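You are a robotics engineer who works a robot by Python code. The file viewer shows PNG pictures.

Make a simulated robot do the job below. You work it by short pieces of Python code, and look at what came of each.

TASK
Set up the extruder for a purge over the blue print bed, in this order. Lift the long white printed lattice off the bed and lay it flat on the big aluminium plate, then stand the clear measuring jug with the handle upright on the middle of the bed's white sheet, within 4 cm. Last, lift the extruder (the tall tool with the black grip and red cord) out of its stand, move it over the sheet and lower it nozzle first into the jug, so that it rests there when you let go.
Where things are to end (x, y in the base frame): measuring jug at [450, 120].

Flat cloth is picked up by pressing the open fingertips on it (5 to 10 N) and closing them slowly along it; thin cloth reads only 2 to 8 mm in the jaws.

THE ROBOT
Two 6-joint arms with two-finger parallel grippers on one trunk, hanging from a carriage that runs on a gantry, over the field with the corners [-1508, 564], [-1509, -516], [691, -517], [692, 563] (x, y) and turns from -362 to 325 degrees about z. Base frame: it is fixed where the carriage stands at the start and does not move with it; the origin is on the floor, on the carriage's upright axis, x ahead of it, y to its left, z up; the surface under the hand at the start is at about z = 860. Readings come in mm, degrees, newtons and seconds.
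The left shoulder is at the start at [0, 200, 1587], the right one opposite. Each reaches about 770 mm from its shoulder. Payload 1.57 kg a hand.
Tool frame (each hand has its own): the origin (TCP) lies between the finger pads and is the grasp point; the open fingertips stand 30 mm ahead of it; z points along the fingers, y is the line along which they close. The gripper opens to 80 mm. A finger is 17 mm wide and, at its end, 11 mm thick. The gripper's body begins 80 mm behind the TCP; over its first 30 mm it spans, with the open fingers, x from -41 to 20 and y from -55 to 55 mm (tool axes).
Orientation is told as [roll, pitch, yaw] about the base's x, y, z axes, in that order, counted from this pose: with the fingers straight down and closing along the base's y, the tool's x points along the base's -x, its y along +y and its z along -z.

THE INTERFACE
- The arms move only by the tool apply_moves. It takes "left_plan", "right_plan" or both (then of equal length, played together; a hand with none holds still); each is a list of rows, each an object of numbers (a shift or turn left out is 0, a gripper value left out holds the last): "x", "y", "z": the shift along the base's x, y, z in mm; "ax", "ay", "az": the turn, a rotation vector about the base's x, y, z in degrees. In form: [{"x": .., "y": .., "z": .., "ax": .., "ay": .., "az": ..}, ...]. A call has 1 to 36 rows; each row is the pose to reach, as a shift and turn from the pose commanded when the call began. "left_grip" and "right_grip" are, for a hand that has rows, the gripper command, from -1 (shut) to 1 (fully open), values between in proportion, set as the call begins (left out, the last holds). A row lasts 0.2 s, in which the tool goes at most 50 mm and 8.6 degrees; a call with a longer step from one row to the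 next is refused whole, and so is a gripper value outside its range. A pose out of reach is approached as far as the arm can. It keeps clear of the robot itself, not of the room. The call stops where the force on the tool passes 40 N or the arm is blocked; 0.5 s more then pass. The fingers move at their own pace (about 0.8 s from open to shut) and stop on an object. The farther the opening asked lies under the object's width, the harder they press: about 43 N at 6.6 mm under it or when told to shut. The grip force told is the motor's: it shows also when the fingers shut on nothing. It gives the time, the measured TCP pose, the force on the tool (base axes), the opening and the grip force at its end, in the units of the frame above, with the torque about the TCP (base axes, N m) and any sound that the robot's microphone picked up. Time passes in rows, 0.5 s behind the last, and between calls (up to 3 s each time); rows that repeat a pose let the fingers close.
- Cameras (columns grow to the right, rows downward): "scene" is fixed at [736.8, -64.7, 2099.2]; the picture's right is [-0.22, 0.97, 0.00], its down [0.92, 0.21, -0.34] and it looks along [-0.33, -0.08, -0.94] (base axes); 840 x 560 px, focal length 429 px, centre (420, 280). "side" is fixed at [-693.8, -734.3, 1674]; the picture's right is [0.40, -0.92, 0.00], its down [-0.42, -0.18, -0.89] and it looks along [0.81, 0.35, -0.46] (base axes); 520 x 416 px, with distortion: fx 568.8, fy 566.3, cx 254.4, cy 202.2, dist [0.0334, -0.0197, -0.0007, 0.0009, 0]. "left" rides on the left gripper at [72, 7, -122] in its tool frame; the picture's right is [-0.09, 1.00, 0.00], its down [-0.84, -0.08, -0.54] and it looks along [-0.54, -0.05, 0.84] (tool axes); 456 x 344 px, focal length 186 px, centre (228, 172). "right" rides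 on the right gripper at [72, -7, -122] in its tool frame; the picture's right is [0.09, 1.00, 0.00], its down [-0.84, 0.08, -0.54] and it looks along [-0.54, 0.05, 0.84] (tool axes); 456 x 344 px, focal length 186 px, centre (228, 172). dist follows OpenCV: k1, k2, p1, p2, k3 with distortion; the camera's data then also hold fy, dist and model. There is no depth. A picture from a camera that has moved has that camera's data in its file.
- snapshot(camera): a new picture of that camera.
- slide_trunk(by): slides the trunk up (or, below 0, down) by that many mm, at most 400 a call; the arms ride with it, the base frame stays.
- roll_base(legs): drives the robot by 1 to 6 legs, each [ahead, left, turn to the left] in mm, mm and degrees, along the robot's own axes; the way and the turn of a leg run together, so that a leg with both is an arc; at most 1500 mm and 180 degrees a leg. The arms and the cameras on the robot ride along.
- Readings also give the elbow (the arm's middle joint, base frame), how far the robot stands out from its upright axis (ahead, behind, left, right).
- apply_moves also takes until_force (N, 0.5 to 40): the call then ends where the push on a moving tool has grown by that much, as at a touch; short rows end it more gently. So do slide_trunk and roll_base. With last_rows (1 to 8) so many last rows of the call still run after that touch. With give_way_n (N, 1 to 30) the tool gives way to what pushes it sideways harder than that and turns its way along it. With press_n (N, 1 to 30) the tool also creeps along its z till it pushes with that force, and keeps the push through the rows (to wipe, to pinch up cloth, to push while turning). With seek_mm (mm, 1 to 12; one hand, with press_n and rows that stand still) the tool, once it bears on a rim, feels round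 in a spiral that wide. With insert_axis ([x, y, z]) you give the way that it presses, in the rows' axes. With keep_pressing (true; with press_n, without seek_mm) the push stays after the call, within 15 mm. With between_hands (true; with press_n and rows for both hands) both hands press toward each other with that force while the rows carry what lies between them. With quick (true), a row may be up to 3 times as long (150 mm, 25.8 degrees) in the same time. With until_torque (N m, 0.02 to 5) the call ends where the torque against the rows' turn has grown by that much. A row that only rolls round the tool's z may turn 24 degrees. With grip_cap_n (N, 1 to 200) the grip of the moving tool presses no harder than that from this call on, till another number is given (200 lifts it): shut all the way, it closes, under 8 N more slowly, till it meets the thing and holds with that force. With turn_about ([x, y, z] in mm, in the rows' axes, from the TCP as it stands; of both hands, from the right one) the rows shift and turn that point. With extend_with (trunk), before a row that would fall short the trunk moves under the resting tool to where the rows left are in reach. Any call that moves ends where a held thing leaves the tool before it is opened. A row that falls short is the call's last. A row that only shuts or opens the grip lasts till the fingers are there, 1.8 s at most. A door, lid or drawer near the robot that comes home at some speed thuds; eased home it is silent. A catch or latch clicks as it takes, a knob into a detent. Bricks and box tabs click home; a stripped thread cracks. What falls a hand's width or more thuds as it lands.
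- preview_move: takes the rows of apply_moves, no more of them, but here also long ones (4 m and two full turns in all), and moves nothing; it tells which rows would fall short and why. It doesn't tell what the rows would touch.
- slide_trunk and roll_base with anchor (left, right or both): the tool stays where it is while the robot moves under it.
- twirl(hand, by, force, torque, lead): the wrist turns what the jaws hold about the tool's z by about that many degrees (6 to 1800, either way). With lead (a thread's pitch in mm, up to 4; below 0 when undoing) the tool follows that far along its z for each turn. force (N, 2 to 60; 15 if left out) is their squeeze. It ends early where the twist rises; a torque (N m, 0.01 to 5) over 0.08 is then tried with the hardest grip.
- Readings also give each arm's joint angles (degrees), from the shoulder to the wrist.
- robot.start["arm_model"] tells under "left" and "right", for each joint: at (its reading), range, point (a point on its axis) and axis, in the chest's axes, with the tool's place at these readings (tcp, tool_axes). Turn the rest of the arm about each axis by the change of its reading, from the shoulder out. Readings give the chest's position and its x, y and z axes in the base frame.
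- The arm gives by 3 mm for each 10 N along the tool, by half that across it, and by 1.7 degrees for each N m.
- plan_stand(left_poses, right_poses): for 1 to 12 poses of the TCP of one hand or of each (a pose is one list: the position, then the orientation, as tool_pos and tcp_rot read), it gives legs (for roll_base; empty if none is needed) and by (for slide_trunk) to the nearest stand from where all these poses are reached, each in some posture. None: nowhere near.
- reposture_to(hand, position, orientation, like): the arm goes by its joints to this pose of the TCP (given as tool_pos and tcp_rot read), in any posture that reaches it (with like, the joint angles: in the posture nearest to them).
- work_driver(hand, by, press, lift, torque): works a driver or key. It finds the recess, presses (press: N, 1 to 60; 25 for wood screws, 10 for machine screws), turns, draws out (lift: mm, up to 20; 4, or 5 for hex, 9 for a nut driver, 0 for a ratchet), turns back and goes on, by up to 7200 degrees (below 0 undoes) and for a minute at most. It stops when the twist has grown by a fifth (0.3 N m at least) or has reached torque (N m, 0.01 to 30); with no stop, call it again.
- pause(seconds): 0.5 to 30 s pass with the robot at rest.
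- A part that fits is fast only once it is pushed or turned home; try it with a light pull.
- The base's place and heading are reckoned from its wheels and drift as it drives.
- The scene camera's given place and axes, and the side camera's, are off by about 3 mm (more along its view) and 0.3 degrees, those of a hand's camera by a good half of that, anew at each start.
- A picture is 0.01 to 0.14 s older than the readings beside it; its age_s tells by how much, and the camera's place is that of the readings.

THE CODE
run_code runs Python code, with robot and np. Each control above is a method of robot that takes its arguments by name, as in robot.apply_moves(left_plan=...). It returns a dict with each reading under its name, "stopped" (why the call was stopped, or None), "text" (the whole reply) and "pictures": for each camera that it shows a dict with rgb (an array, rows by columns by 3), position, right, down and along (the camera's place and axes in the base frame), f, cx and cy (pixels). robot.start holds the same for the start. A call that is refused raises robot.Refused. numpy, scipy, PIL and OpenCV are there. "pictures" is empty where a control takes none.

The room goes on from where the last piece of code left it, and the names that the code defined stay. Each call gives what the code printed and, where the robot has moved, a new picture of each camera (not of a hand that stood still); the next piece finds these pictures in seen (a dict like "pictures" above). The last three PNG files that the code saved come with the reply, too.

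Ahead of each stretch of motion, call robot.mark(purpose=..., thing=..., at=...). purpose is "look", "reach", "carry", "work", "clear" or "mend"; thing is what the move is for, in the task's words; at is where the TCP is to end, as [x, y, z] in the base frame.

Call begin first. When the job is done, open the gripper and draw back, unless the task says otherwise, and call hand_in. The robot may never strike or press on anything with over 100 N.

Request:
begin()

```text
The code runs in /workdir/runs/start0.
t: 0.0
left_tool_pos: [319.4, 198.9, 1001.3]
left_tcp_rot: [-0.2, -28.6, 0.0]
left_wrist_force: [-0.7, 0.1, 0.3]
left_ft_torque: [-0.06, 0.04, 0.01]
left_gripper_width: 79.9
left_finger_force: 0.1
left_joint angles: [0.0, -8.0, 0.0, 85.0, 0.1, -48.3, -0.1]
left_elbow: [-9.7, 197.8, 1281.9]
right_tool_pos: [345.5, -396.1, 998.5]
right_tcp_rot: [0.1, 0.1, 0.0]
right_wrist_force: [0.4, -0.4, -0.2]
right_ft_torque: [0.03, 0.05, 0.02]
right_gripper_width: 80.1
right_finger_force: 0.0
right_joint angles: [29.5, 46.7, 0.0, 2.3, 0.0, -49.1, -29.5]
right_elbow: [213.0, -317.9, 1404.4]
trunk travel left (down, up): [-587.0, 49.0]
robot x, y, heading: [1.1, -1.5, 0.0]
stands out: [398.0, 94.0, 263.0, 451.0]
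chest position: [0.4, 0.7, 1587.8]
chest axes: [[1.0, 0.0, 0.0], [0.0, 1.0, 0.0], [0.0, 0.0, 1.0]]
at 0 s; pictures: scene, right, left, side
```

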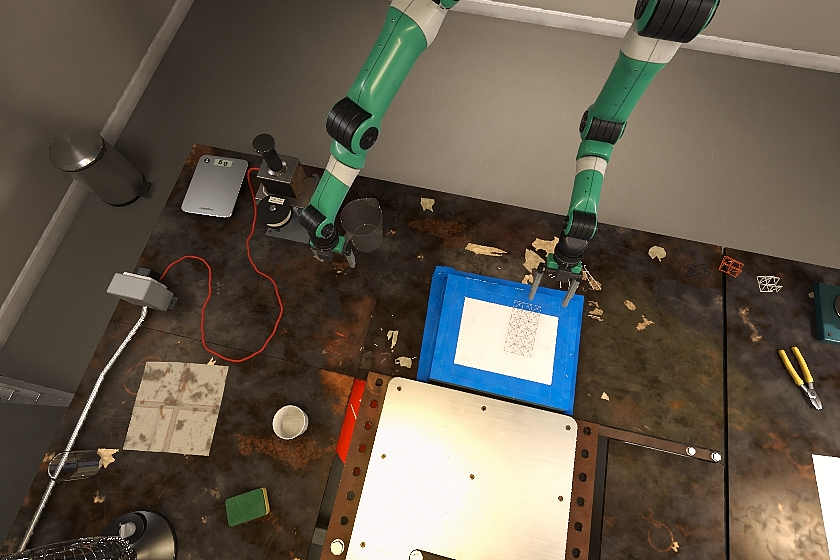

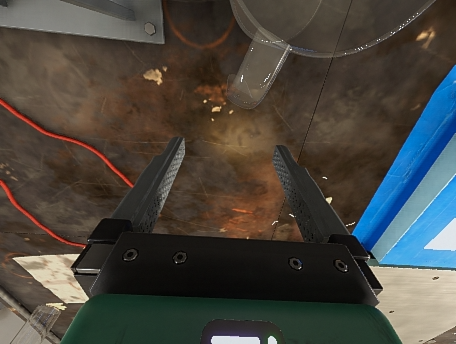

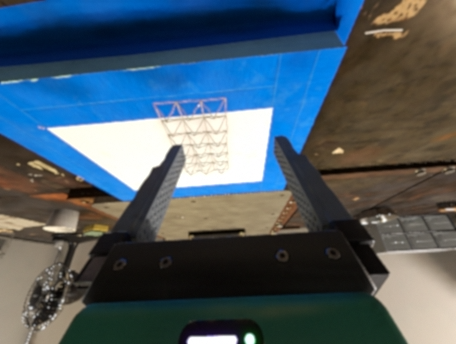

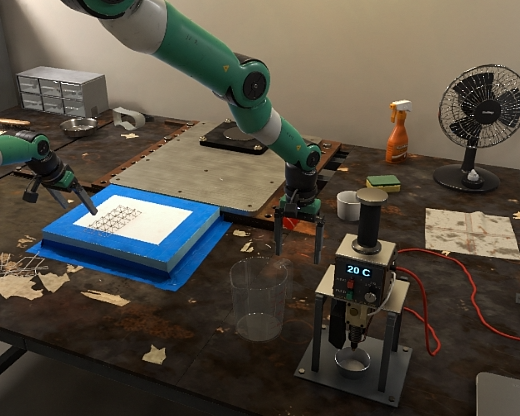

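```python
import cv2, json
from PIL import Image
S=robot.start
print(S.keys())
for k,v in S['pictures'].items():
    print(k,{a:(b if a!='rgb' else b.shape) for a,b in v.items()})
print(S['arm_model'])
def crop(p,box,sc,name):
    x0,y0,x1,y1=box
    im=Image.fromarray(p['rgb']).crop(box).resize((int((x1-x0)*sc),int((y1-y0)*sc)),Image.BICUBIC)
    im.save(name)
P0=S['pictures']
crop(P0['scene'],(220,110,420,290),5,'a.png')
crop(P0['side'],(210,170,450,416),4,'b.png')
crop(P0['scene'],(400,240,620,430),5,'c.png')
```

```text
dict_keys(['stopped', 'text', 't', 'left_tool_pos', 'left_tcp_rot', 'left_wrist_force', 'left_ft_torque', 'left_gripper_width', 'left_finger_force', 'left_joint angles', 'left_elbow', 'right_tool_pos', 'right_tcp_rot', 'right_wrist_force', 'right_ft_torque', 'right_gripper_width', 'right_finger_force', 'right_joint angles', 'right_elbow', 'trunk travel left (down, up)', 'robot x, y, heading', 'stands out', 'chest position', 'chest axes', 'pictures', 'arm_model'])
scene {'position': array([ 736.8,  -64.7, 2099.2]), 'right': array([-0.224 ,  0.9746,  0.    ]), 'down': array([ 0.9171,  0.2108, -0.3384]), 'along': array([-0.3298, -0.0758, -0.941 ]), 'f': 429.2, 'cx': 420.0, 'cy': 280.0, 'age_s': 0.098, 'rgb': (560, 840, 3)}
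right {'position': array([ 275.6, -402.5, 1122.7]), 'right': array([-9.270e-02,  9.956e-01,  6.000e-04]), 'down': array([0.8386, 0.0778, 0.5391]), 'along': array([ 0.5367,  0.0506, -0.8422]), 'f': 185.9, 'cx': 228.0, 'cy': 172.0, 'age_s': 0.103, 'rgb': (344, 456, 3)}
left {'position': array([ 198.2,  208.4, 1071.7]), 'right': array([0.0819, 0.9957, 0.0432]), 'down': array([ 0.4746, -0.0771,  0.8768]), 'along': array([ 0.8764, -0.0513, -0.4789]), 'f': 185.9, 'cx': 228.0, 'cy': 172.0, 'age_s': 0.125, 'rgb': (344, 456, 3)}
side {'position': array([-693.8, -734.3, 1674. ]), 'right': array([ 0.398 , -0.9174,  0.    ]), 'down': array([-0.4228, -0.1835, -0.8874]), 'along': array([ 0.8141,  0.3532, -0.4609]), 'f': 568.8, 'cx': 254.4, 'cy': 202.2, 'fy': 566.3, 'dist': array([ 0.0334, -0.0197, -0.0007,  0.0009,  0.    ]), 'model': 'radial', 'age_s': 0.111, 'rgb': (416, 520, 3)}
{'left': {'at': [0.03, -7.97, 0.0, 85.01, 0.14, -48.33, -0.11], 'range': [[-107.0, 107.0], [-66.0, 124.0], [0.0, 0.0], [2.0, 147.0], [-164.0, 164.0], [-55.0, 115.0], [-172.0, 172.0]], 'point': [[0.0, 199.6, 95.2], [0.0, 199.6, 0.0], [-12.6, 199.6, -90.0], [-8.9, 199.6, -304.6], [56.9, 199.6, -354.0], [212.7, 199.7, -389.9], [246.4, 199.6, -451.3]], 'axis': [[0.0, 0.0, 1.0], [0.0006, -1.0, 0.0], [0.0, 0.0, 0.0], [0.0006, -1.0, 0.0], [-0.9745, -0.0006, 0.2243], [0.0012, -1.0, 0.0024], [-0.4804, 0.0016, 0.877]], 'slides': [False, False, False, False, False, False, False], 'tcp': [320.8, 199.3, -587.2], 'tool_axes': [[-0.877, -0.0003, -0.4804], [0.0005, 1.0, -0.0015], [0.4804, -0.0016, -0.877]]}, 'right': {'at': [29.5, 46.65, 0.0, 2.29, 0.0, -49.09, -29.5], 'range': [[-107.0, 107.0], [-66.0, 124.0], [0.0, 0.0], [2.0, 147.0], [-164.0, 164.0], [-55.0, 115.0], [-172.0, 172.0]], 'point': [[0.0, -199.6, 95.2], [0.0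, -199.6, 0.0], [57.5, -232.1, -62.4], [211.7, -319.3, -183.6], [242.0, -336.5, -258.2], [346.9, -395.8, -363.2], [346.7, -395.7, -433.2]], 'axis': [[0.0, 0.0, -1.0], [-0.4924, -0.8704, 0.0], [0.0, 0.0, 0.0], [-0.4924, -0.8704, 0.0], [0.6563, -0.3713, -0.6568], [-0.4924, -0.8704, 0.0001], [-0.0022, 0.0012, -1.0]], 'slides': [False, False, False, False, False, False, False], 'tcp': [346.4, -395.5, -588.2], 'tool_axes': [[-1.0, -0.0001, 0.0022], [-0.0001, 1.0, 0.0012], [-0.0022, 0.0012, -1.0]]}}
at 0 s; pictures: a.png, b.png, c.png
```

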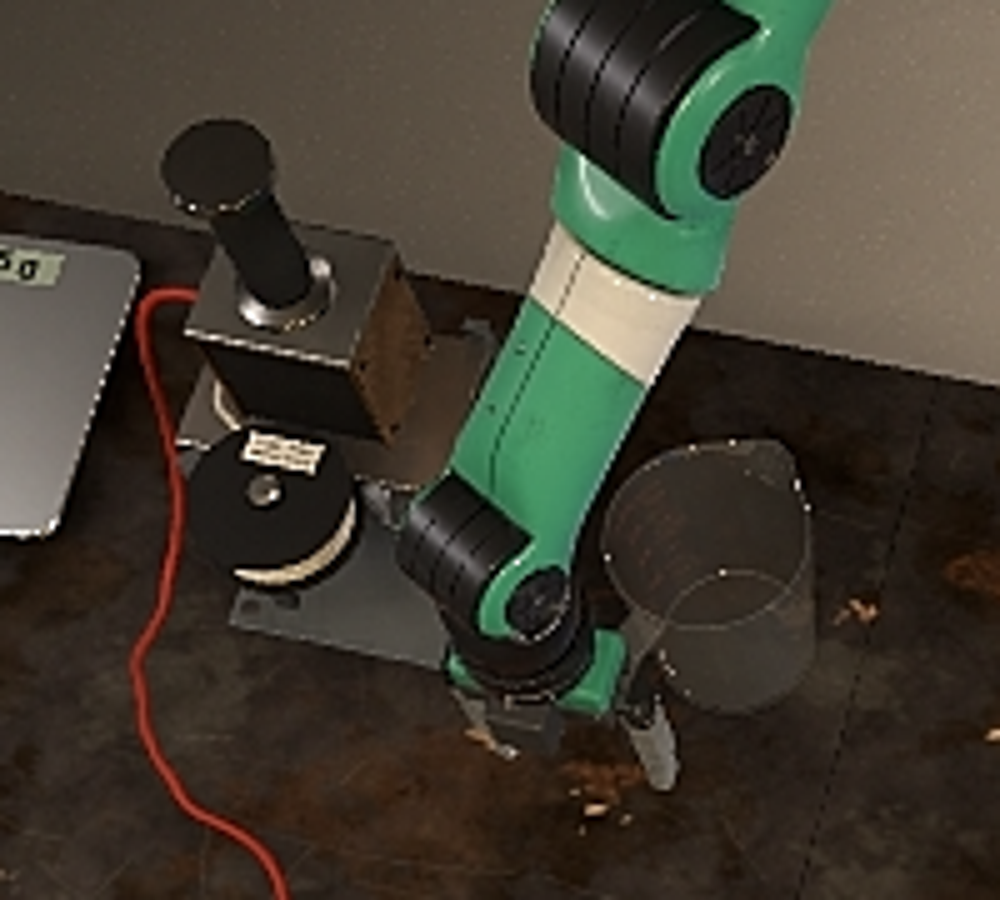

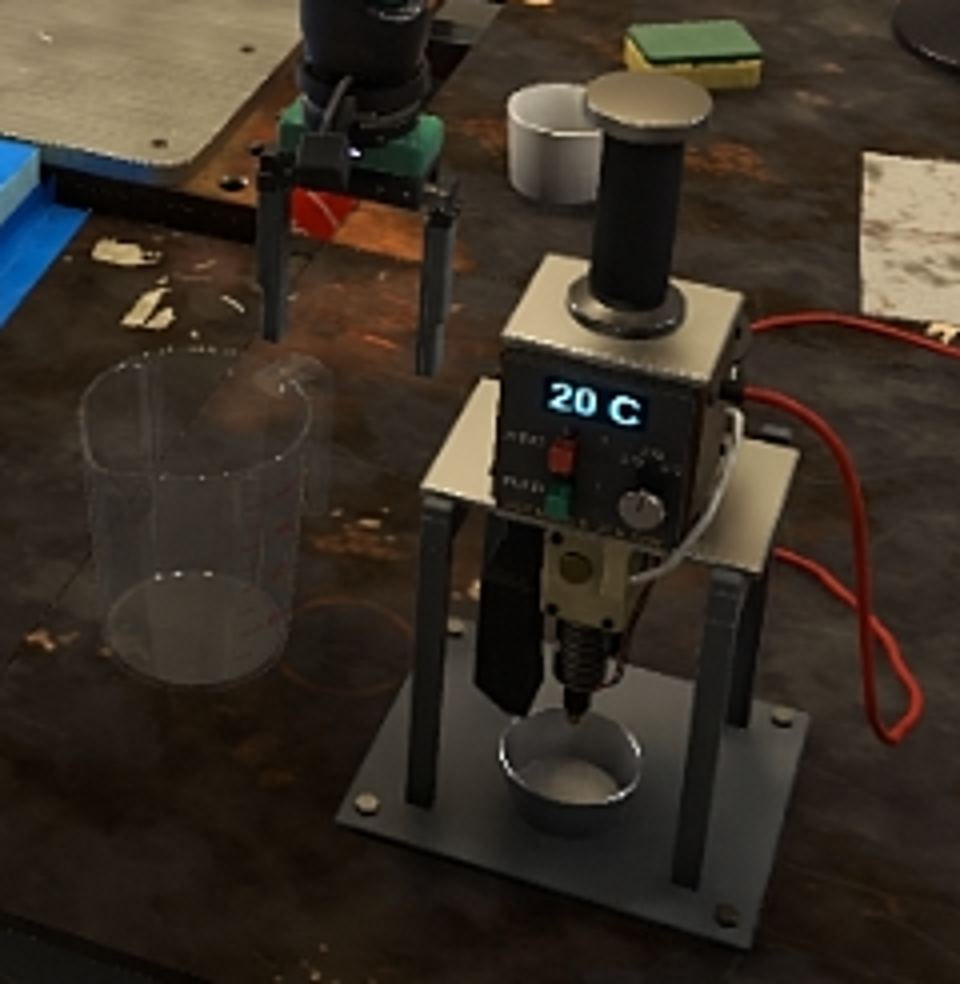

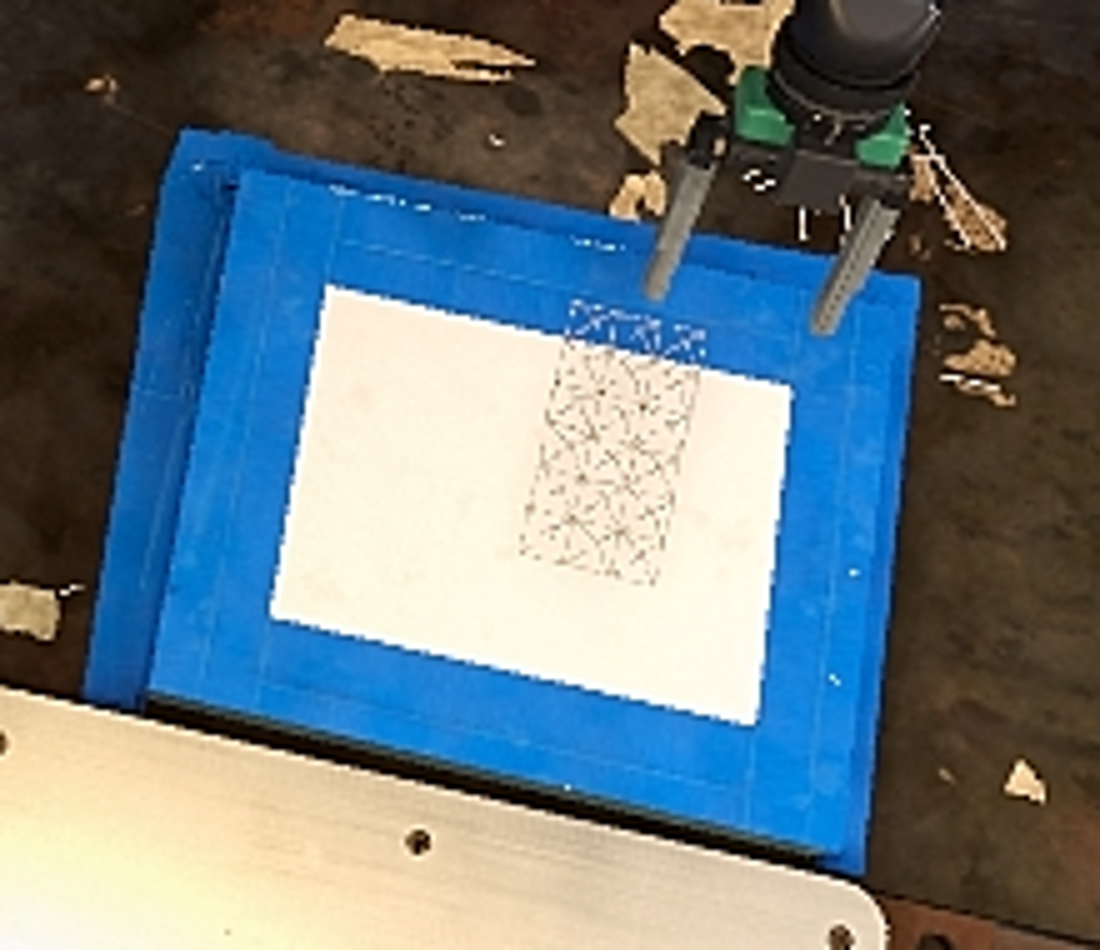

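```python
def ray(p,u,v):
    fy=p.get('fy',p['f'])
    if 'dist' in p:
        K=np.array([[p['f'],0,p['cx']],[0,fy,p['cy']],[0,0,1]])
        x,y=cv2.undistortPoints(np.array([[[u,v]]],float),K,np.array(p['dist']))[0,0]
    else:
        x=(u-p['cx'])/p['f']; y=(v-p['cy'])/fy
    d=p['along']+x*p['right']+y*p['down']
    return np.array(p['position'],float),d/np.linalg.norm(d)
def onz(p,u,v,z):
    o,d=ray(p,u,v); return o+d*(z-o[2])/d[2]
def tri(*obs):
    A=np.zeros((3,3));b=np.zeros(3);rs=[]
    for p,u,v in obs:
        o,d=ray(p,u,v);M=np.eye(3)-np.outer(d,d);A+=M;b+=M@o;rs.append((o,M))
    X=np.linalg.solve(A,b)
    return X.round(1),[round(float(np.linalg.norm(M@(X-o))),1) for o,M in rs]
def proj(p,X):
    X=np.atleast_2d(np.array(X,float))-p['position']
    x=X@p['right']/(X@p['along']);y=X@p['down']/(X@p['along'])
    if 'dist' in p:
        k1,k2,p1,p2,k3=p['dist'];r2=x*x+y*y
        f=1+k1*r2+k2*r2*r2
        x,y=x*f+2*p1*x*y+p2*(r2+2*x*x),y*f+p1*(r2+2*y*y)+2*p2*x*y
    return np.stack([p['cx']+p['f']*x,p['cy']+p.get('fy',p['f'])*y],1)
crop(P0['side'],(10,160,250,310),5,'a.png')
crop(P0['left'],(0,0,456,260),2.6,'b.png')
crop(P0['right'],(0,0,456,260),2.6,'c.png')
```

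```text
at 0 s; pictures: a.png, b.png, c.png
```

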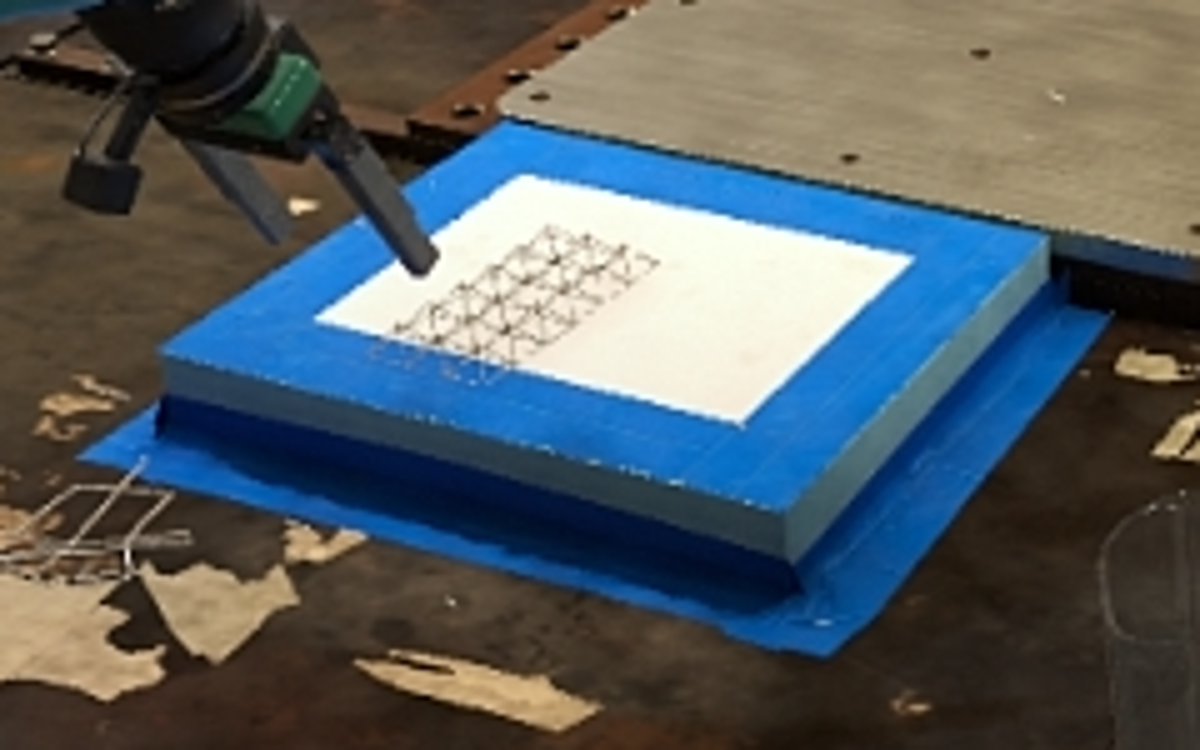

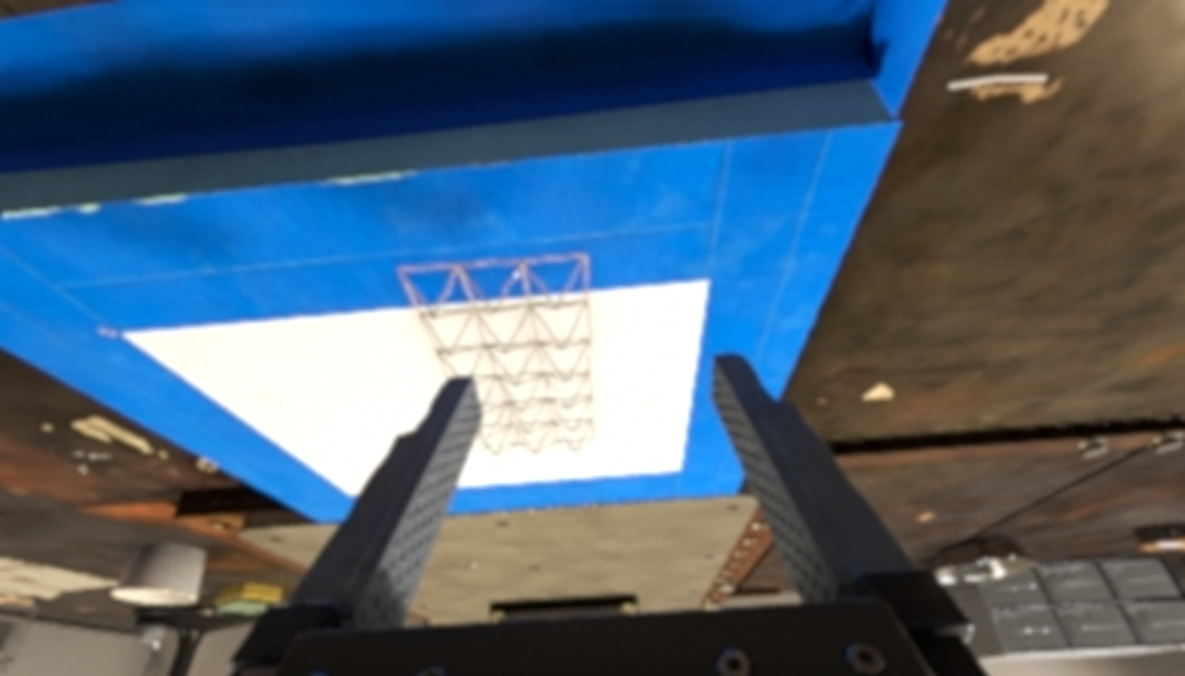

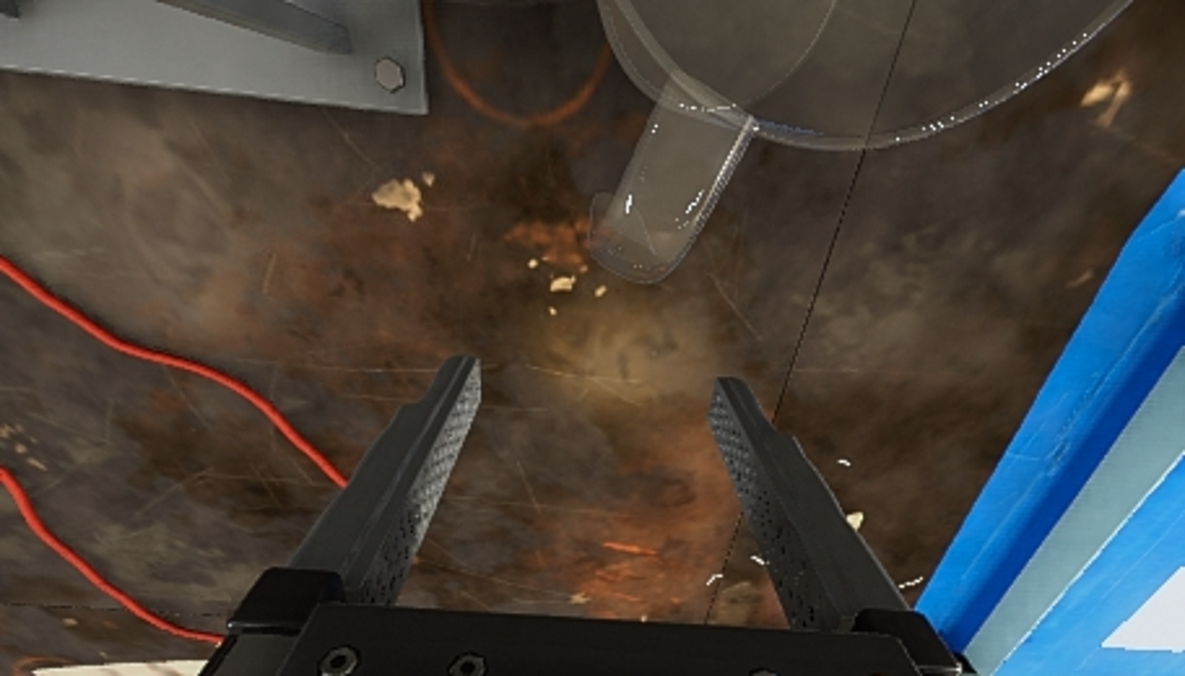

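```python
sc,sd,lf,rt=P0['scene'],P0['side'],P0['left'],P0['right']
C=lambda u,v:(sc,400+u/5-.5,240+v/5-.5)
D=lambda u,v:(sd,10+u/5-.5,160+v/5-.5)
L=lambda u,v:(lf,u/2.6-.5,v/2.6-.5)
R=lambda u,v:(rt,u/2.6-.5,v/2.6-.5)
print('sheet near right',tri(C(327,285),D(742,425),L(124,334)))
print('sheet near left',tri(C(793,387),D(315,319),L(709,280)))
print('sheet far left',tri(C(755,725),D(524,175),L(682,470)))
print('sheet far right',tri(C(272,616),D(915,258),L(349,496)))
print('bed near left',tri(D(161,351),L(902,121)))
print('bed near right',tri(D(786,513),C(242,168)))
print('plate hole',tri(C(418,841),D(849,157),L(502,523)))
print('plate hole2',tri(C(840,938),D(540,96)))
print('plate hole3',tri((sc,472,476.5),D(980,52)))
print('lattice nr',tri(C(570,300),D(487,384),L(399,268)))
print('lattice nl',tri(C(707,327),D(365,352),L(587,255)))
print('lattice fr',tri(C(520,555),D(660,262)))
print('lattice fl',tri(C(655,586),D(550,227)))
A=lambda u,v:(sc,220+u/5-.5,110+v/5-.5)
B=lambda u,v:(sd,210+u/4-.5,170+v/4-.5)
print('cap',tri(A(218,163),B(648,98)))
print('box top far(+x) -y',tri(A(186,331),B(745,293)))
print('box top far +y',tri(A(351,364),B(548,255)))
print('box top near +y',tri(A(393,241),B(502,335)))
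print('stand base far -y',tri(A(230,625),B(812,714)))
print('stand bolt far +y',tri(R(389,74),B(455,626)))
print('crumb',tri(R(562,285),A(595,810),B(370,522)))
print('crumb2',tri(R(1105,95),A(857,610),B(45,638)))
print('jug rim center',tri(A(706,535),B(196,412)))
print('jug bottom center',tri(A(738,642),B(197,630)))
```

```text
sheet near right (array([344.7, -17.3, 910.3]), [6.2, 2.0, 6.4])
sheet near left (array([342.3, 249.7, 914.7]), [1.8, 2.6, 3.1])
sheet far left (array([533.7, 253.2, 911.6]), [2.3, 0.9, 2.1])
sheet far right (array([536.1, -11.6, 911.1]), [3.9, 1.7, 3.4])
bed near left (array([293.2, 311.6, 904.7]), [2.6, 2.6])
bed near right (array([279.9, -83.1, 911.5]), [1.9, 1.9])
plate hole (array([634. ,  88.1, 908.3]), [3.9, 2.2, 2.4])
plate hole2 (array([631.7, 310.1, 910. ]), [2.1, 2.1])
plate hole3 (array([804.2,  87.8, 909.8]), [2.1, 2.1])
lattice nr (array([321.7, 122.3, 913.7]), [6.5, 1.7, 6.3])
lattice nl (array([320.2, 198.6, 918. ]), [4.0, 2.6, 5.1])
lattice fr (array([470.5, 114. , 912.7]), [2.2, 2.2])
lattice fl (array([472. , 188.2, 918.6]), [2.3, 2.3])
cap (array([ 177.9, -575.7, 1242.5]), [3.3, 3.3])
box top far(+x) -y (array([ 212.6, -620.5, 1136.6]), [2.1, 2.1])
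box top far +y (array([ 211.5, -530.4, 1135.7]), [2.3, 2.3])
box top near +y (array([ 135. , -531.6, 1136.9]), [3.3, 3.3])
stand base far -y (array([ 264.6, -674.4,  866.3]), [1.8, 1.8])
stand bolt far +y (array([ 259.1, -487.2,  866.1]), [3.5, 3.5])
crumb (array([ 335.5, -412.6,  863.2]), [5.6, 3.6, 5.0])
crumb2 (array([ 200.6, -262.8,  889.6]), [63.5, 31.0, 48.4])
jug rim center (array([ 202.3, -358.3, 1005.8]), [3.2, 3.2])
jug bottom center (array([ 202. , -358. ,  862.9]), [1.9, 1.9])
at 0 s; pictures: none, as the robot has not moved
```

```python
def avg(cam,n=6):
    ims=[];p=None
    for i in range(n):
        r=robot.snapshot(camera=cam);p=r['pictures'][cam];ims.append(p['rgb'].astype(float))
    p=dict(p);p['rgbf']=np.mean(ims,0);p['rgb']=p['rgbf'].round().astype(np.uint8);return p
sc,sd,lf,rt=[avg(c,4) for c in ('scene','side','left','right')]
def crop(p,box,s,name,gamma=1.0,pts=None,lines=None):
    x0,y0,x1,y1=box
    a=p.get('rgbf',p['rgb']).astype(np.float32)[y0:y1,x0:x1]
    a=255*(a/255)**gamma
    a=cv2.resize(a,None,fx=s,fy=s,interpolation=cv2.INTER_CUBIC).clip(0,255).astype(np.uint8).copy()
    T=lambda q:((np.array(q)-[x0,y0]+.5)*s)
    if pts is not None:
        for q in proj(p,pts):
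            cv2.circle(a,tuple(int(round(t)) for t in T(q)),3,(255,0,255),1,cv2.LINE_AA)
    if lines is not None:
        for l in lines:
            cv2.polylines(a,[(T(proj(p,l))*16).round().astype(np.int32)],False,(0,255,0),1,cv2.LINE_AA,4)
    Image.fromarray(a).save(name)
crop(sc,(235,125,325,255),8,'a.png',0.6)
crop(sd,(290,180,430,410),5,'b.png',0.6)
crop(lf,(135,85,255,185),9,'c.png',1.6)
```

```text
at 0 s; pictures: a.png, b.png, c.png
```

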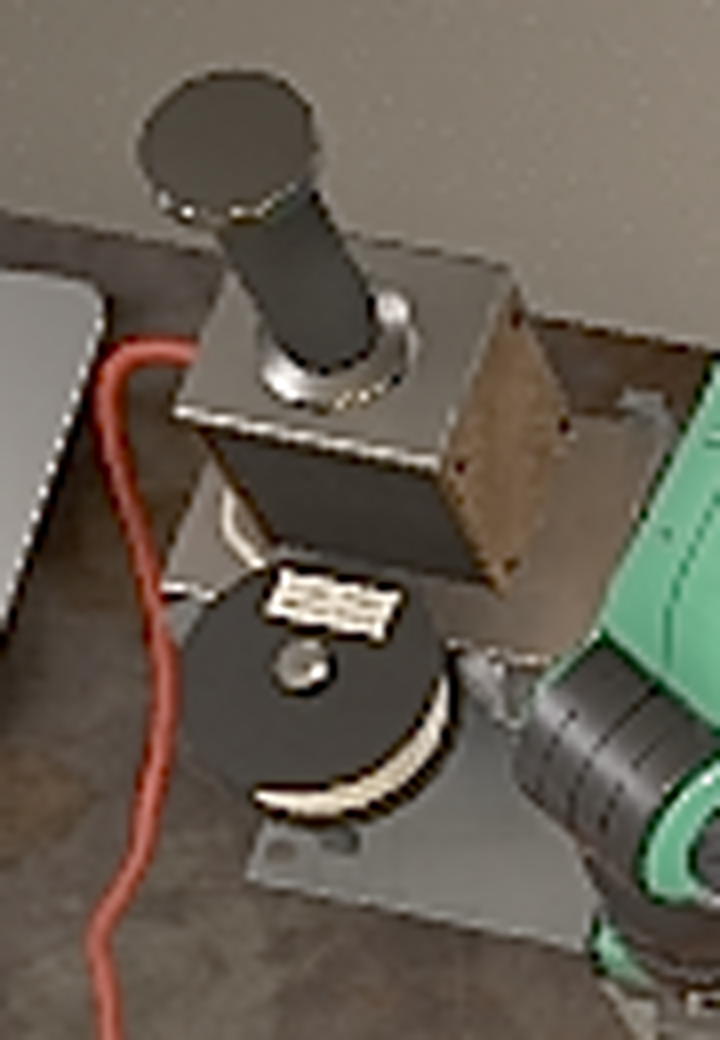

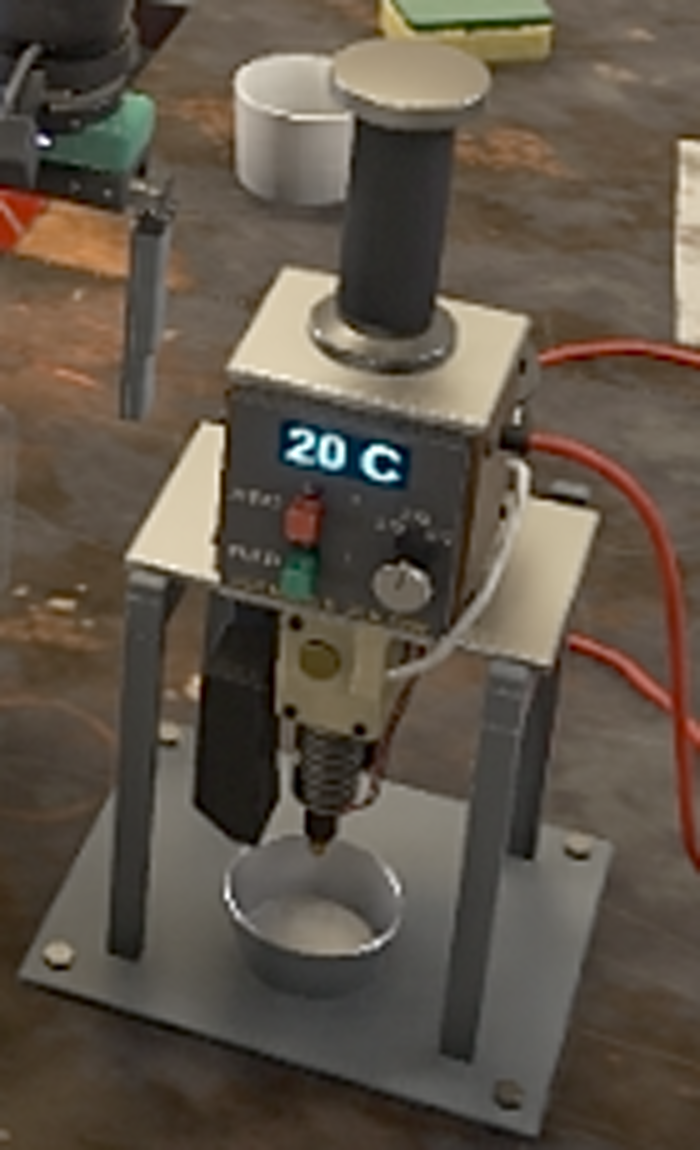

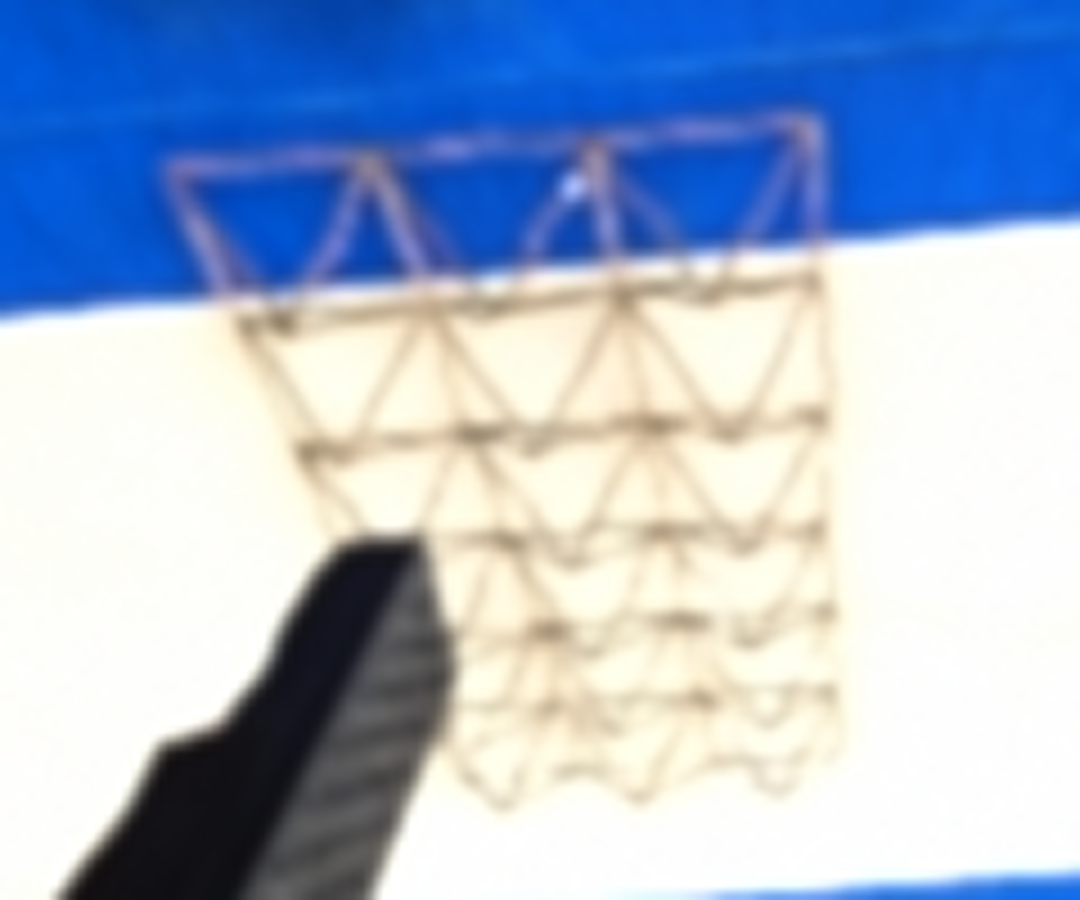

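```python
def crop(p,box,s,name=None,gamma=1.0,pts=None,lines=None):
    x0,y0,x1,y1=box
    a=p.get('rgbf',p['rgb']).astype(np.float32)[y0:y1,x0:x1]
    a=255*(a/255)**gamma
    a=cv2.resize(a,None,fx=s,fy=s,interpolation=cv2.INTER_CUBIC).clip(0,255).astype(np.uint8).copy()
    T=lambda q:((np.array(q)-[x0,y0])*s-.5)
    if pts is not None:
        for q in proj(p,pts):
            cv2.circle(a,tuple(int(round(t)) for t in T(q)),3,(255,0,255),1,cv2.LINE_AA)
    if lines is not None:
        for l in lines:
            cv2.polylines(a,[(T(proj(p,l))*16).round().astype(np.int32)],False,(0,255,0),1,cv2.LINE_AA,4)
    if name: Image.fromarray(a).save(name)
    return a
def ortho(p,z,xr,yr,s,gamma=1.0):
    # rows: x increasing downward; columns: y increasing rightward
    xs=np.arange(xr[0],xr[1],1/s)+.5/s;ys=np.arange(yr[0],yr[1],1/s)+.5/s
    X,Y=np.meshgrid(xs,ys,indexing='ij')
    W=np.stack([X.ravel(),Y.ravel(),np.full(X.size,z)],1)
    q=proj(p,W)-.5
    q[((W-p['position'])@p['along'])<=0]=-10
    a=p.get('rgbf',p['rgb']).astype(np.float32)
    o=cv2.remap(a,q[:,0].reshape(X.shape).astype(np.float32),q[:,1].reshape(X.shape).astype(np.float32),cv2.INTER_CUBIC)
    return (255*(o.clip(0,255)/255)**gamma).astype(np.uint8)
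Image.fromarray(ortho(sc,860,(0,1200),(-1200,500),0.7,0.7)).save('a.png')
Image.fromarray(ortho(sd,860,(0,1200),(-1200,500),0.7,0.7)).save('b.png')
Image.fromarray(ortho(rt,860,(0,1200),(-1200,500),0.7,0.7)).save('c.png')
```

```text
at 0 s; pictures: a.png, b.png, c.png
```

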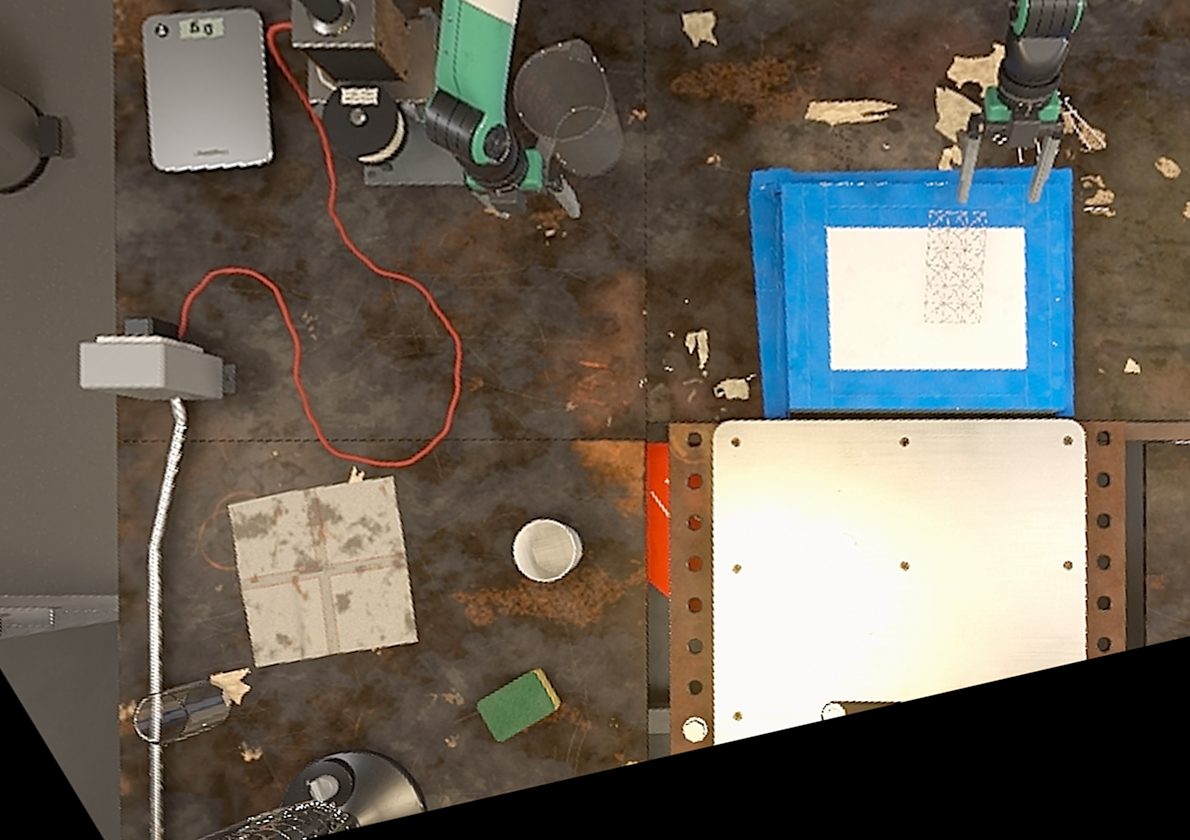

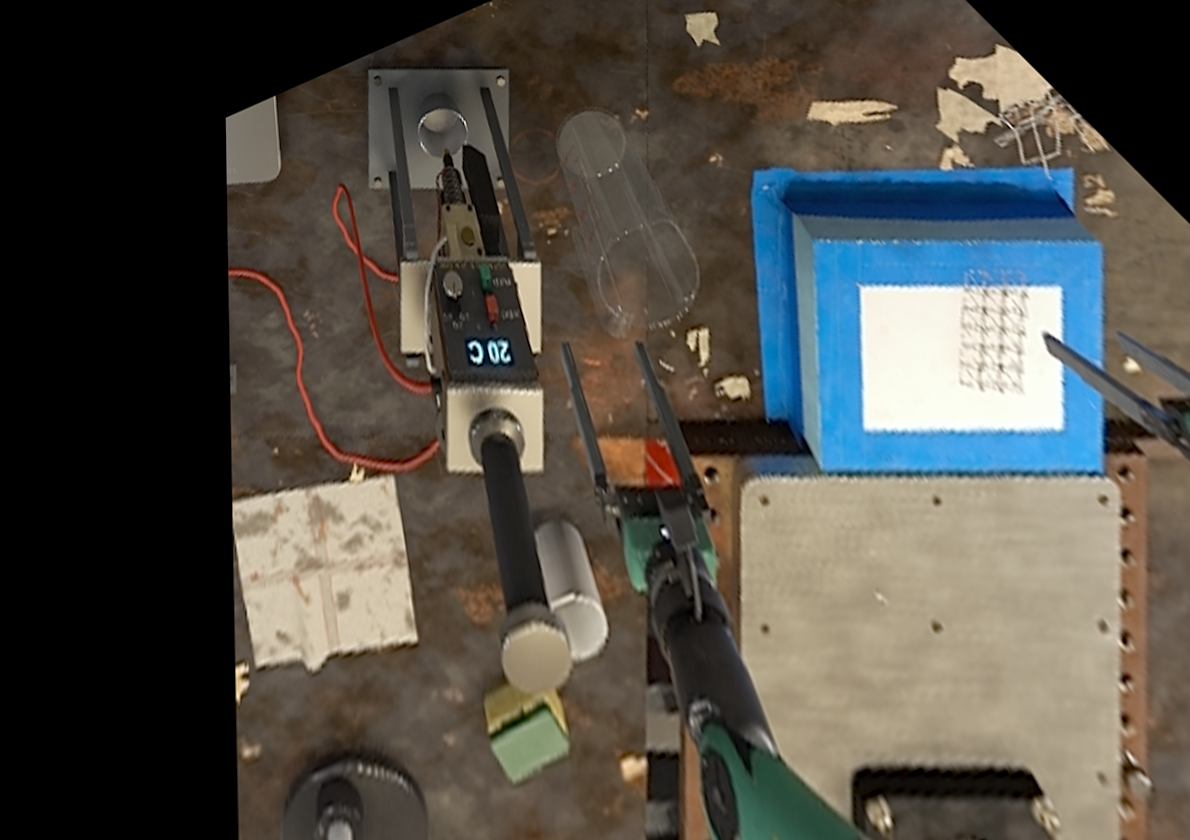

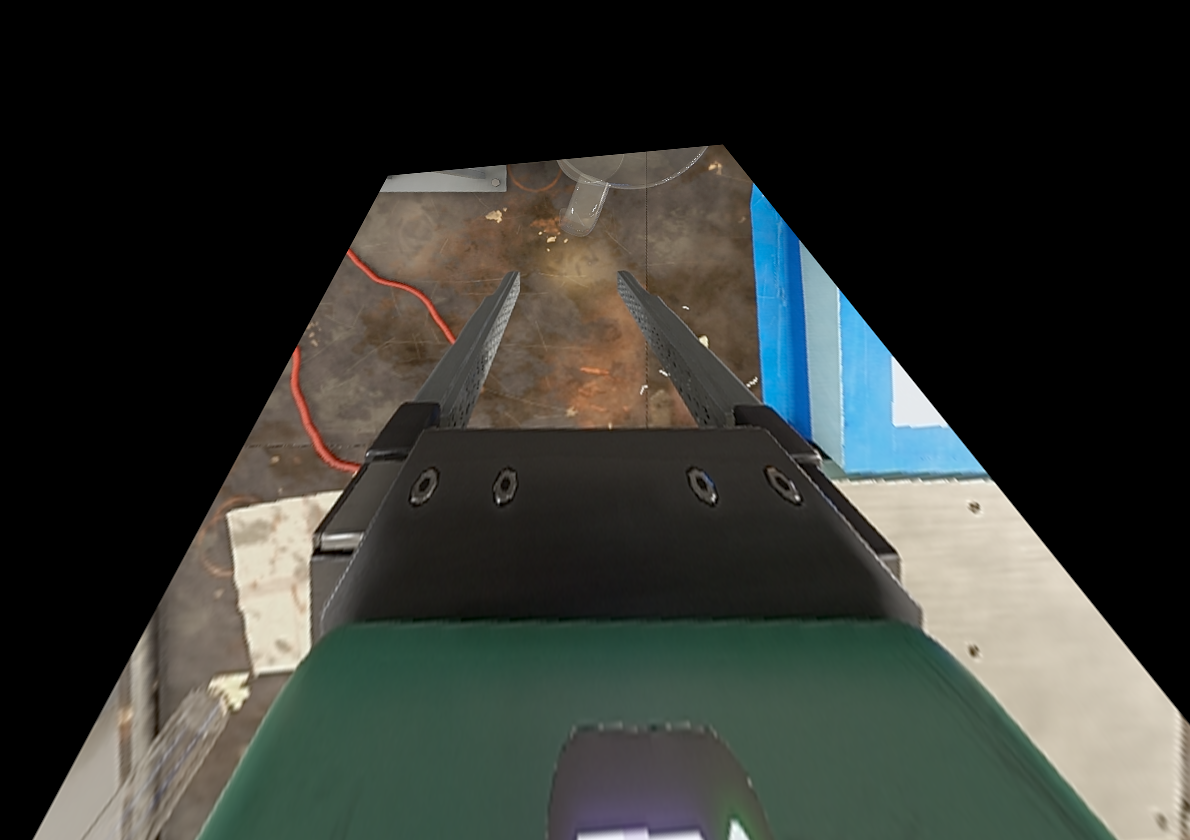

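```python
from scipy.optimize import least_squares
from scipy.spatial.transform import Rotation as Rot
cams={'scene':sc,'side':sd,'left':lf,'right':rt}
def patch(p,X,h,s=2):
    o=ortho(p,X[2],(X[0]-h,X[0]+h),(X[1]-h,X[1]+h),s).astype(np.float32)
    return cv2.GaussianBlur(o[...,0],(0,0),2.5)
def match(pa,pb,X,h=20,srch=14,s=2):
    a=patch(pa,X,h,s);b=patch(pb,X,h+srch,s)
    r=cv2.matchTemplate(b,a,cv2.TM_CCOEFF_NORMED)
    i,j=np.unravel_index(r.argmax(),r.shape)
    return np.array([i/s-srch,j/s-srch,0]),r.max()
o2=lambda u,v:(v/0.7,u/0.7-1200,860)
feats=[(o2(700,27),25,['side']),(o2(880,110),25,['side']),(o2(820,113),25,['side']),(o2(714,159),15,['side','right']),(o2(550,232),14,['side','right']),
(o2(697,345),28,['side']),(o2(735,388),28,['side']),(o2(1132,366),16,['side','left']),(o2(1098,195),30,['side','left']),(o2(394,477),20,['side']),(o2(417,641),20,['side']),(o2(229,505),20,['right']),(o2(255,666),20,['side','right']),(o2(950,100),25,['side']),(o2(686,301),12,['side','right']),(o2(593,364),22,['right']),(o2(395,275),30,['right']),
((344,-15,911),16,['side','left']),((342,251,911),16,['side','left']),((534,253,911),16,['side','left']),((536,-12,911),16,['side','left','right']),
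((632,88,910),14,['side','left']),((631,310,910),14,['side','left']),((804,88,910),14,['side']),((633,-143,910),14,['side','right']),((806,-142,910),14,['side','right']),((804,311,910),14,['side'])]
obs=[];Xs=[]
for k,(X,h,cs) in enumerate(feats):
    X=np.array(X,float);Xs.append(X)
    obs.append((k,'scene',proj(sc,X)[0]))
    for c in cs:
        d,q=match(sc,cams[c],X,h,18)
        print(k,X.round(),c,d[:2],round(q,2))
        if q>0.6 and abs(d).max()<17.5: obs.append((k,c,proj(cams[c],X+d)[0]))
```

```text
0 [  39. -200.  860.] side [0.5 4. ] 0.98
1 [157.  57. 860.] side [0. 2.] 0.97
2 [161. -29. 860.] side [0. 3.] 0.99
3 [ 227. -180.  860.] side [-1.  3.] 0.98
3 [ 227. -180.  860.] right [10.5  1.5] 0.98
4 [ 331. -414.  860.] side [-2.  3.] 0.98
4 [ 331. -414.  860.] right [9.5 1.5] 0.97
5 [ 493. -204.  860.] side [-2.5  1.5] 0.98
6 [ 554. -150.  860.] side [-2.5  1.5] 0.95
7 [523. 417. 860.] side [-1.5  0. ] 0.94
7 [523. 417. 860.] left [9. 2.] 0.92
8 [279. 369. 860.] side [-0.5  0.5] 0.94
8 [279. 369. 860.] left [11.5  2.5] 0.65
9 [ 681. -637.  860.] side [2.5 1.5] 0.87
10 [ 916. -604.  860.] side [-1.   0.5] 0.98
11 [ 721. -873.  860.] right [10.5 -2. ] 0.97
12 [ 951. -836.  860.] side [-3.  -0.5] 0.94
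12 [ 951. -836.  860.] right [ 9. -2.] 0.95
13 [143. 157. 860.] side [1.  2.5] 0.99
14 [ 430. -220.  860.] side [-7.  9.] 0.6
14 [ 430. -220.  860.] right [ 9.  -1.5] 0.8
15 [ 520. -353.  860.] right [8.5 1. ] 0.99
16 [ 393. -636.  860.] right [13. -1.] 0.89
17 [344. -15. 911.] side [-2.   1.5] 0.99
17 [344. -15. 911.] left [7.  5.5] 0.99
18 [342. 251. 911.] side [-2.  1.] 0.99
18 [342. 251. 911.] left [7.5 4. ] 1.0
19 [534. 253. 911.] side [-4.  0.] 0.99
19 [534. 253. 911.] left [9. 4.] 0.98
20 [536. -12. 911.] side [-4.  1.] 0.99
20 [536. -12. 911.] left [4.  2.5] 0.91
20 [536. -12. 911.] right [ 7.5 -2. ] 1.0
21 [632.  88. 910.] side [-6.  -1.5] 0.95
21 [632.  88. 910.] left [-1.   6.5] 0.84
22 [631. 310. 910.] side [-6.5 -2. ] 0.94
22 [631. 310. 910.] left [0.5 2.5] 0.82
23 [804.  88. 910.] side [-7.5 -2. ] 0.94
24 [ 633. -143.  910.] side [-7.  -0.5] 0.96
24 [ 633. -143.  910.] right [ 18. -17.] 0.3
25 [ 806. -142.  910.] side [-8.5 -2. ] 0.94
25 [ 806. -142.  910.] right [-18.  16.] 0.33
26 [804. 311. 910.] side [-7.5 -3. ] 0.89
at 0 s; pictures: none, as the robot has not moved
```

```python
obs=[o for o in obs if not (o[0]==14 and o[1]=='side') and o[0]!=16]
names=['scene','side','left','right']
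def adj(p,d):
    q=dict(p);Rm=np.stack([p['right'],p['down'],p['along']],1)
    q['position']=np.array(p['position'])+Rm@d[:3]
    Rn=Rm@Rot.from_rotvec(np.radians(d[3:6])).as_matrix()
    q['right'],q['down'],q['along']=Rn.T
    return q
sig={'scene':[3,3,6,.3,.3,.3],'side':[3,3,6,.3,.3,.3],'left':[1.6,1.6,2.5,.2,.2,.2],'right':[1.6,1.6,2.5,.2,.2,.2]}
def unpack(x):
    cs={n:adj(cams[n],x[6*i:6*i+6]) for i,n in enumerate(names)}
    zs=x[24:27];P=x[27:].reshape(-1,2)
    P=np.array([[*P[k],zs[0 if k<17 else 1 if k<21 else 2]] for k in range(len(Xs))])
    return cs,P
def res(x):
    cs,P=unpack(x);r=[]
    for k,c,uv in obs: r+=list((proj(cs[c],P[k])[0]-uv)/0.35)
    for i,n in enumerate(names): r+=list(x[6*i:6*i+6]/sig[n])
    r.append((x[24]-860)/2)
    r+=list((P[16,:2]-Xs[16][:2]))
    return np.array(r)
x0=np.r_[np.zeros(24),860,911,910,np.array(Xs)[:,:2].ravel()]
sol=least_squares(res,x0,loss='soft_l1')
print(sol.x[:24].reshape(4,6).round(2),sol.x[24:27],np.sqrt(np.mean(sol.fun**2)))
cs,P=unpack(sol.x);print(P[17:].round(1))
CAL={n:sol.x[6*i:6*i+6] for i,n in enumerate(names)}
R0=np.diag([-1.,1,-1])
def Rtool(rpy): return Rot.from_euler('xyz',rpy,degrees=True).as_matrix()@R0
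def fingers(pos,rpy,w):
    Rm=Rtool(rpy);ls=[]
    for sg in(1,-1):
        l=np.array([[8.5,sg*w/2,30],[8.5,sg*(w/2+11),30],[-8.5,sg*(w/2+11),30],[-8.5,sg*w/2,30],[8.5,sg*w/2,30],[8.5,sg*w/2,-60]])
        ls.append(l@Rm.T+pos)
    return ls
fl=fingers(S['left_tool_pos'],S['left_tcp_rot'],80);fr=fingers(S['right_tool_pos'],S['right_tcp_rot'],80)
a=np.hstack([crop(cs['scene'],(520,250,590,320),8,None,.7,lines=fl),crop(cs['scene'],(300,215,370,285),8,None,.7,lines=fr)])
b=np.hstack([crop(cs['side'],(40,160,110,230),8,None,.7,lines=fl),crop(cs['side'],(262,200,332,270),8,None,.7,lines=fr)])
Image.fromarray(np.vstack([a,b])).save('a.png')
Image.fromarray(np.vstack([crop(cs['left'],(130,120,330,210),6,None,.7,lines=fl),crop(cs['right'],(130,120,330,210),6,None,.7,lines=fr)])).save('b.png')
```

```text
[[ 0.41  1.02 -5.06 -0.36  0.02  0.22]
 [ 3.04 -1.16  3.59  0.11  0.05  0.09]
 [-0.29  0.73 -0.08  0.06  0.06 -0.02]
 [ 0.73 -1.4  -0.88 -0.    0.03  0.12]] [858.83827806 909.69815198 906.39969697] 0.4691652445598762
[[ 353.   -12.   909.7]
 [ 351.5  255.4  909.7]
 [ 544.6  257.1  909.7]
 [ 544.4  -10.2  909.7]
 [ 642.3   91.2  906.4]
 [ 641.9  314.7  906.4]
 [ 815.2   90.4  906.4]
 [ 642.1 -141.3  906.4]
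 [ 816.2 -141.3  906.4]
 [ 816.1  314.9  906.4]]
at 0 s; pictures: a.png, b.png
```

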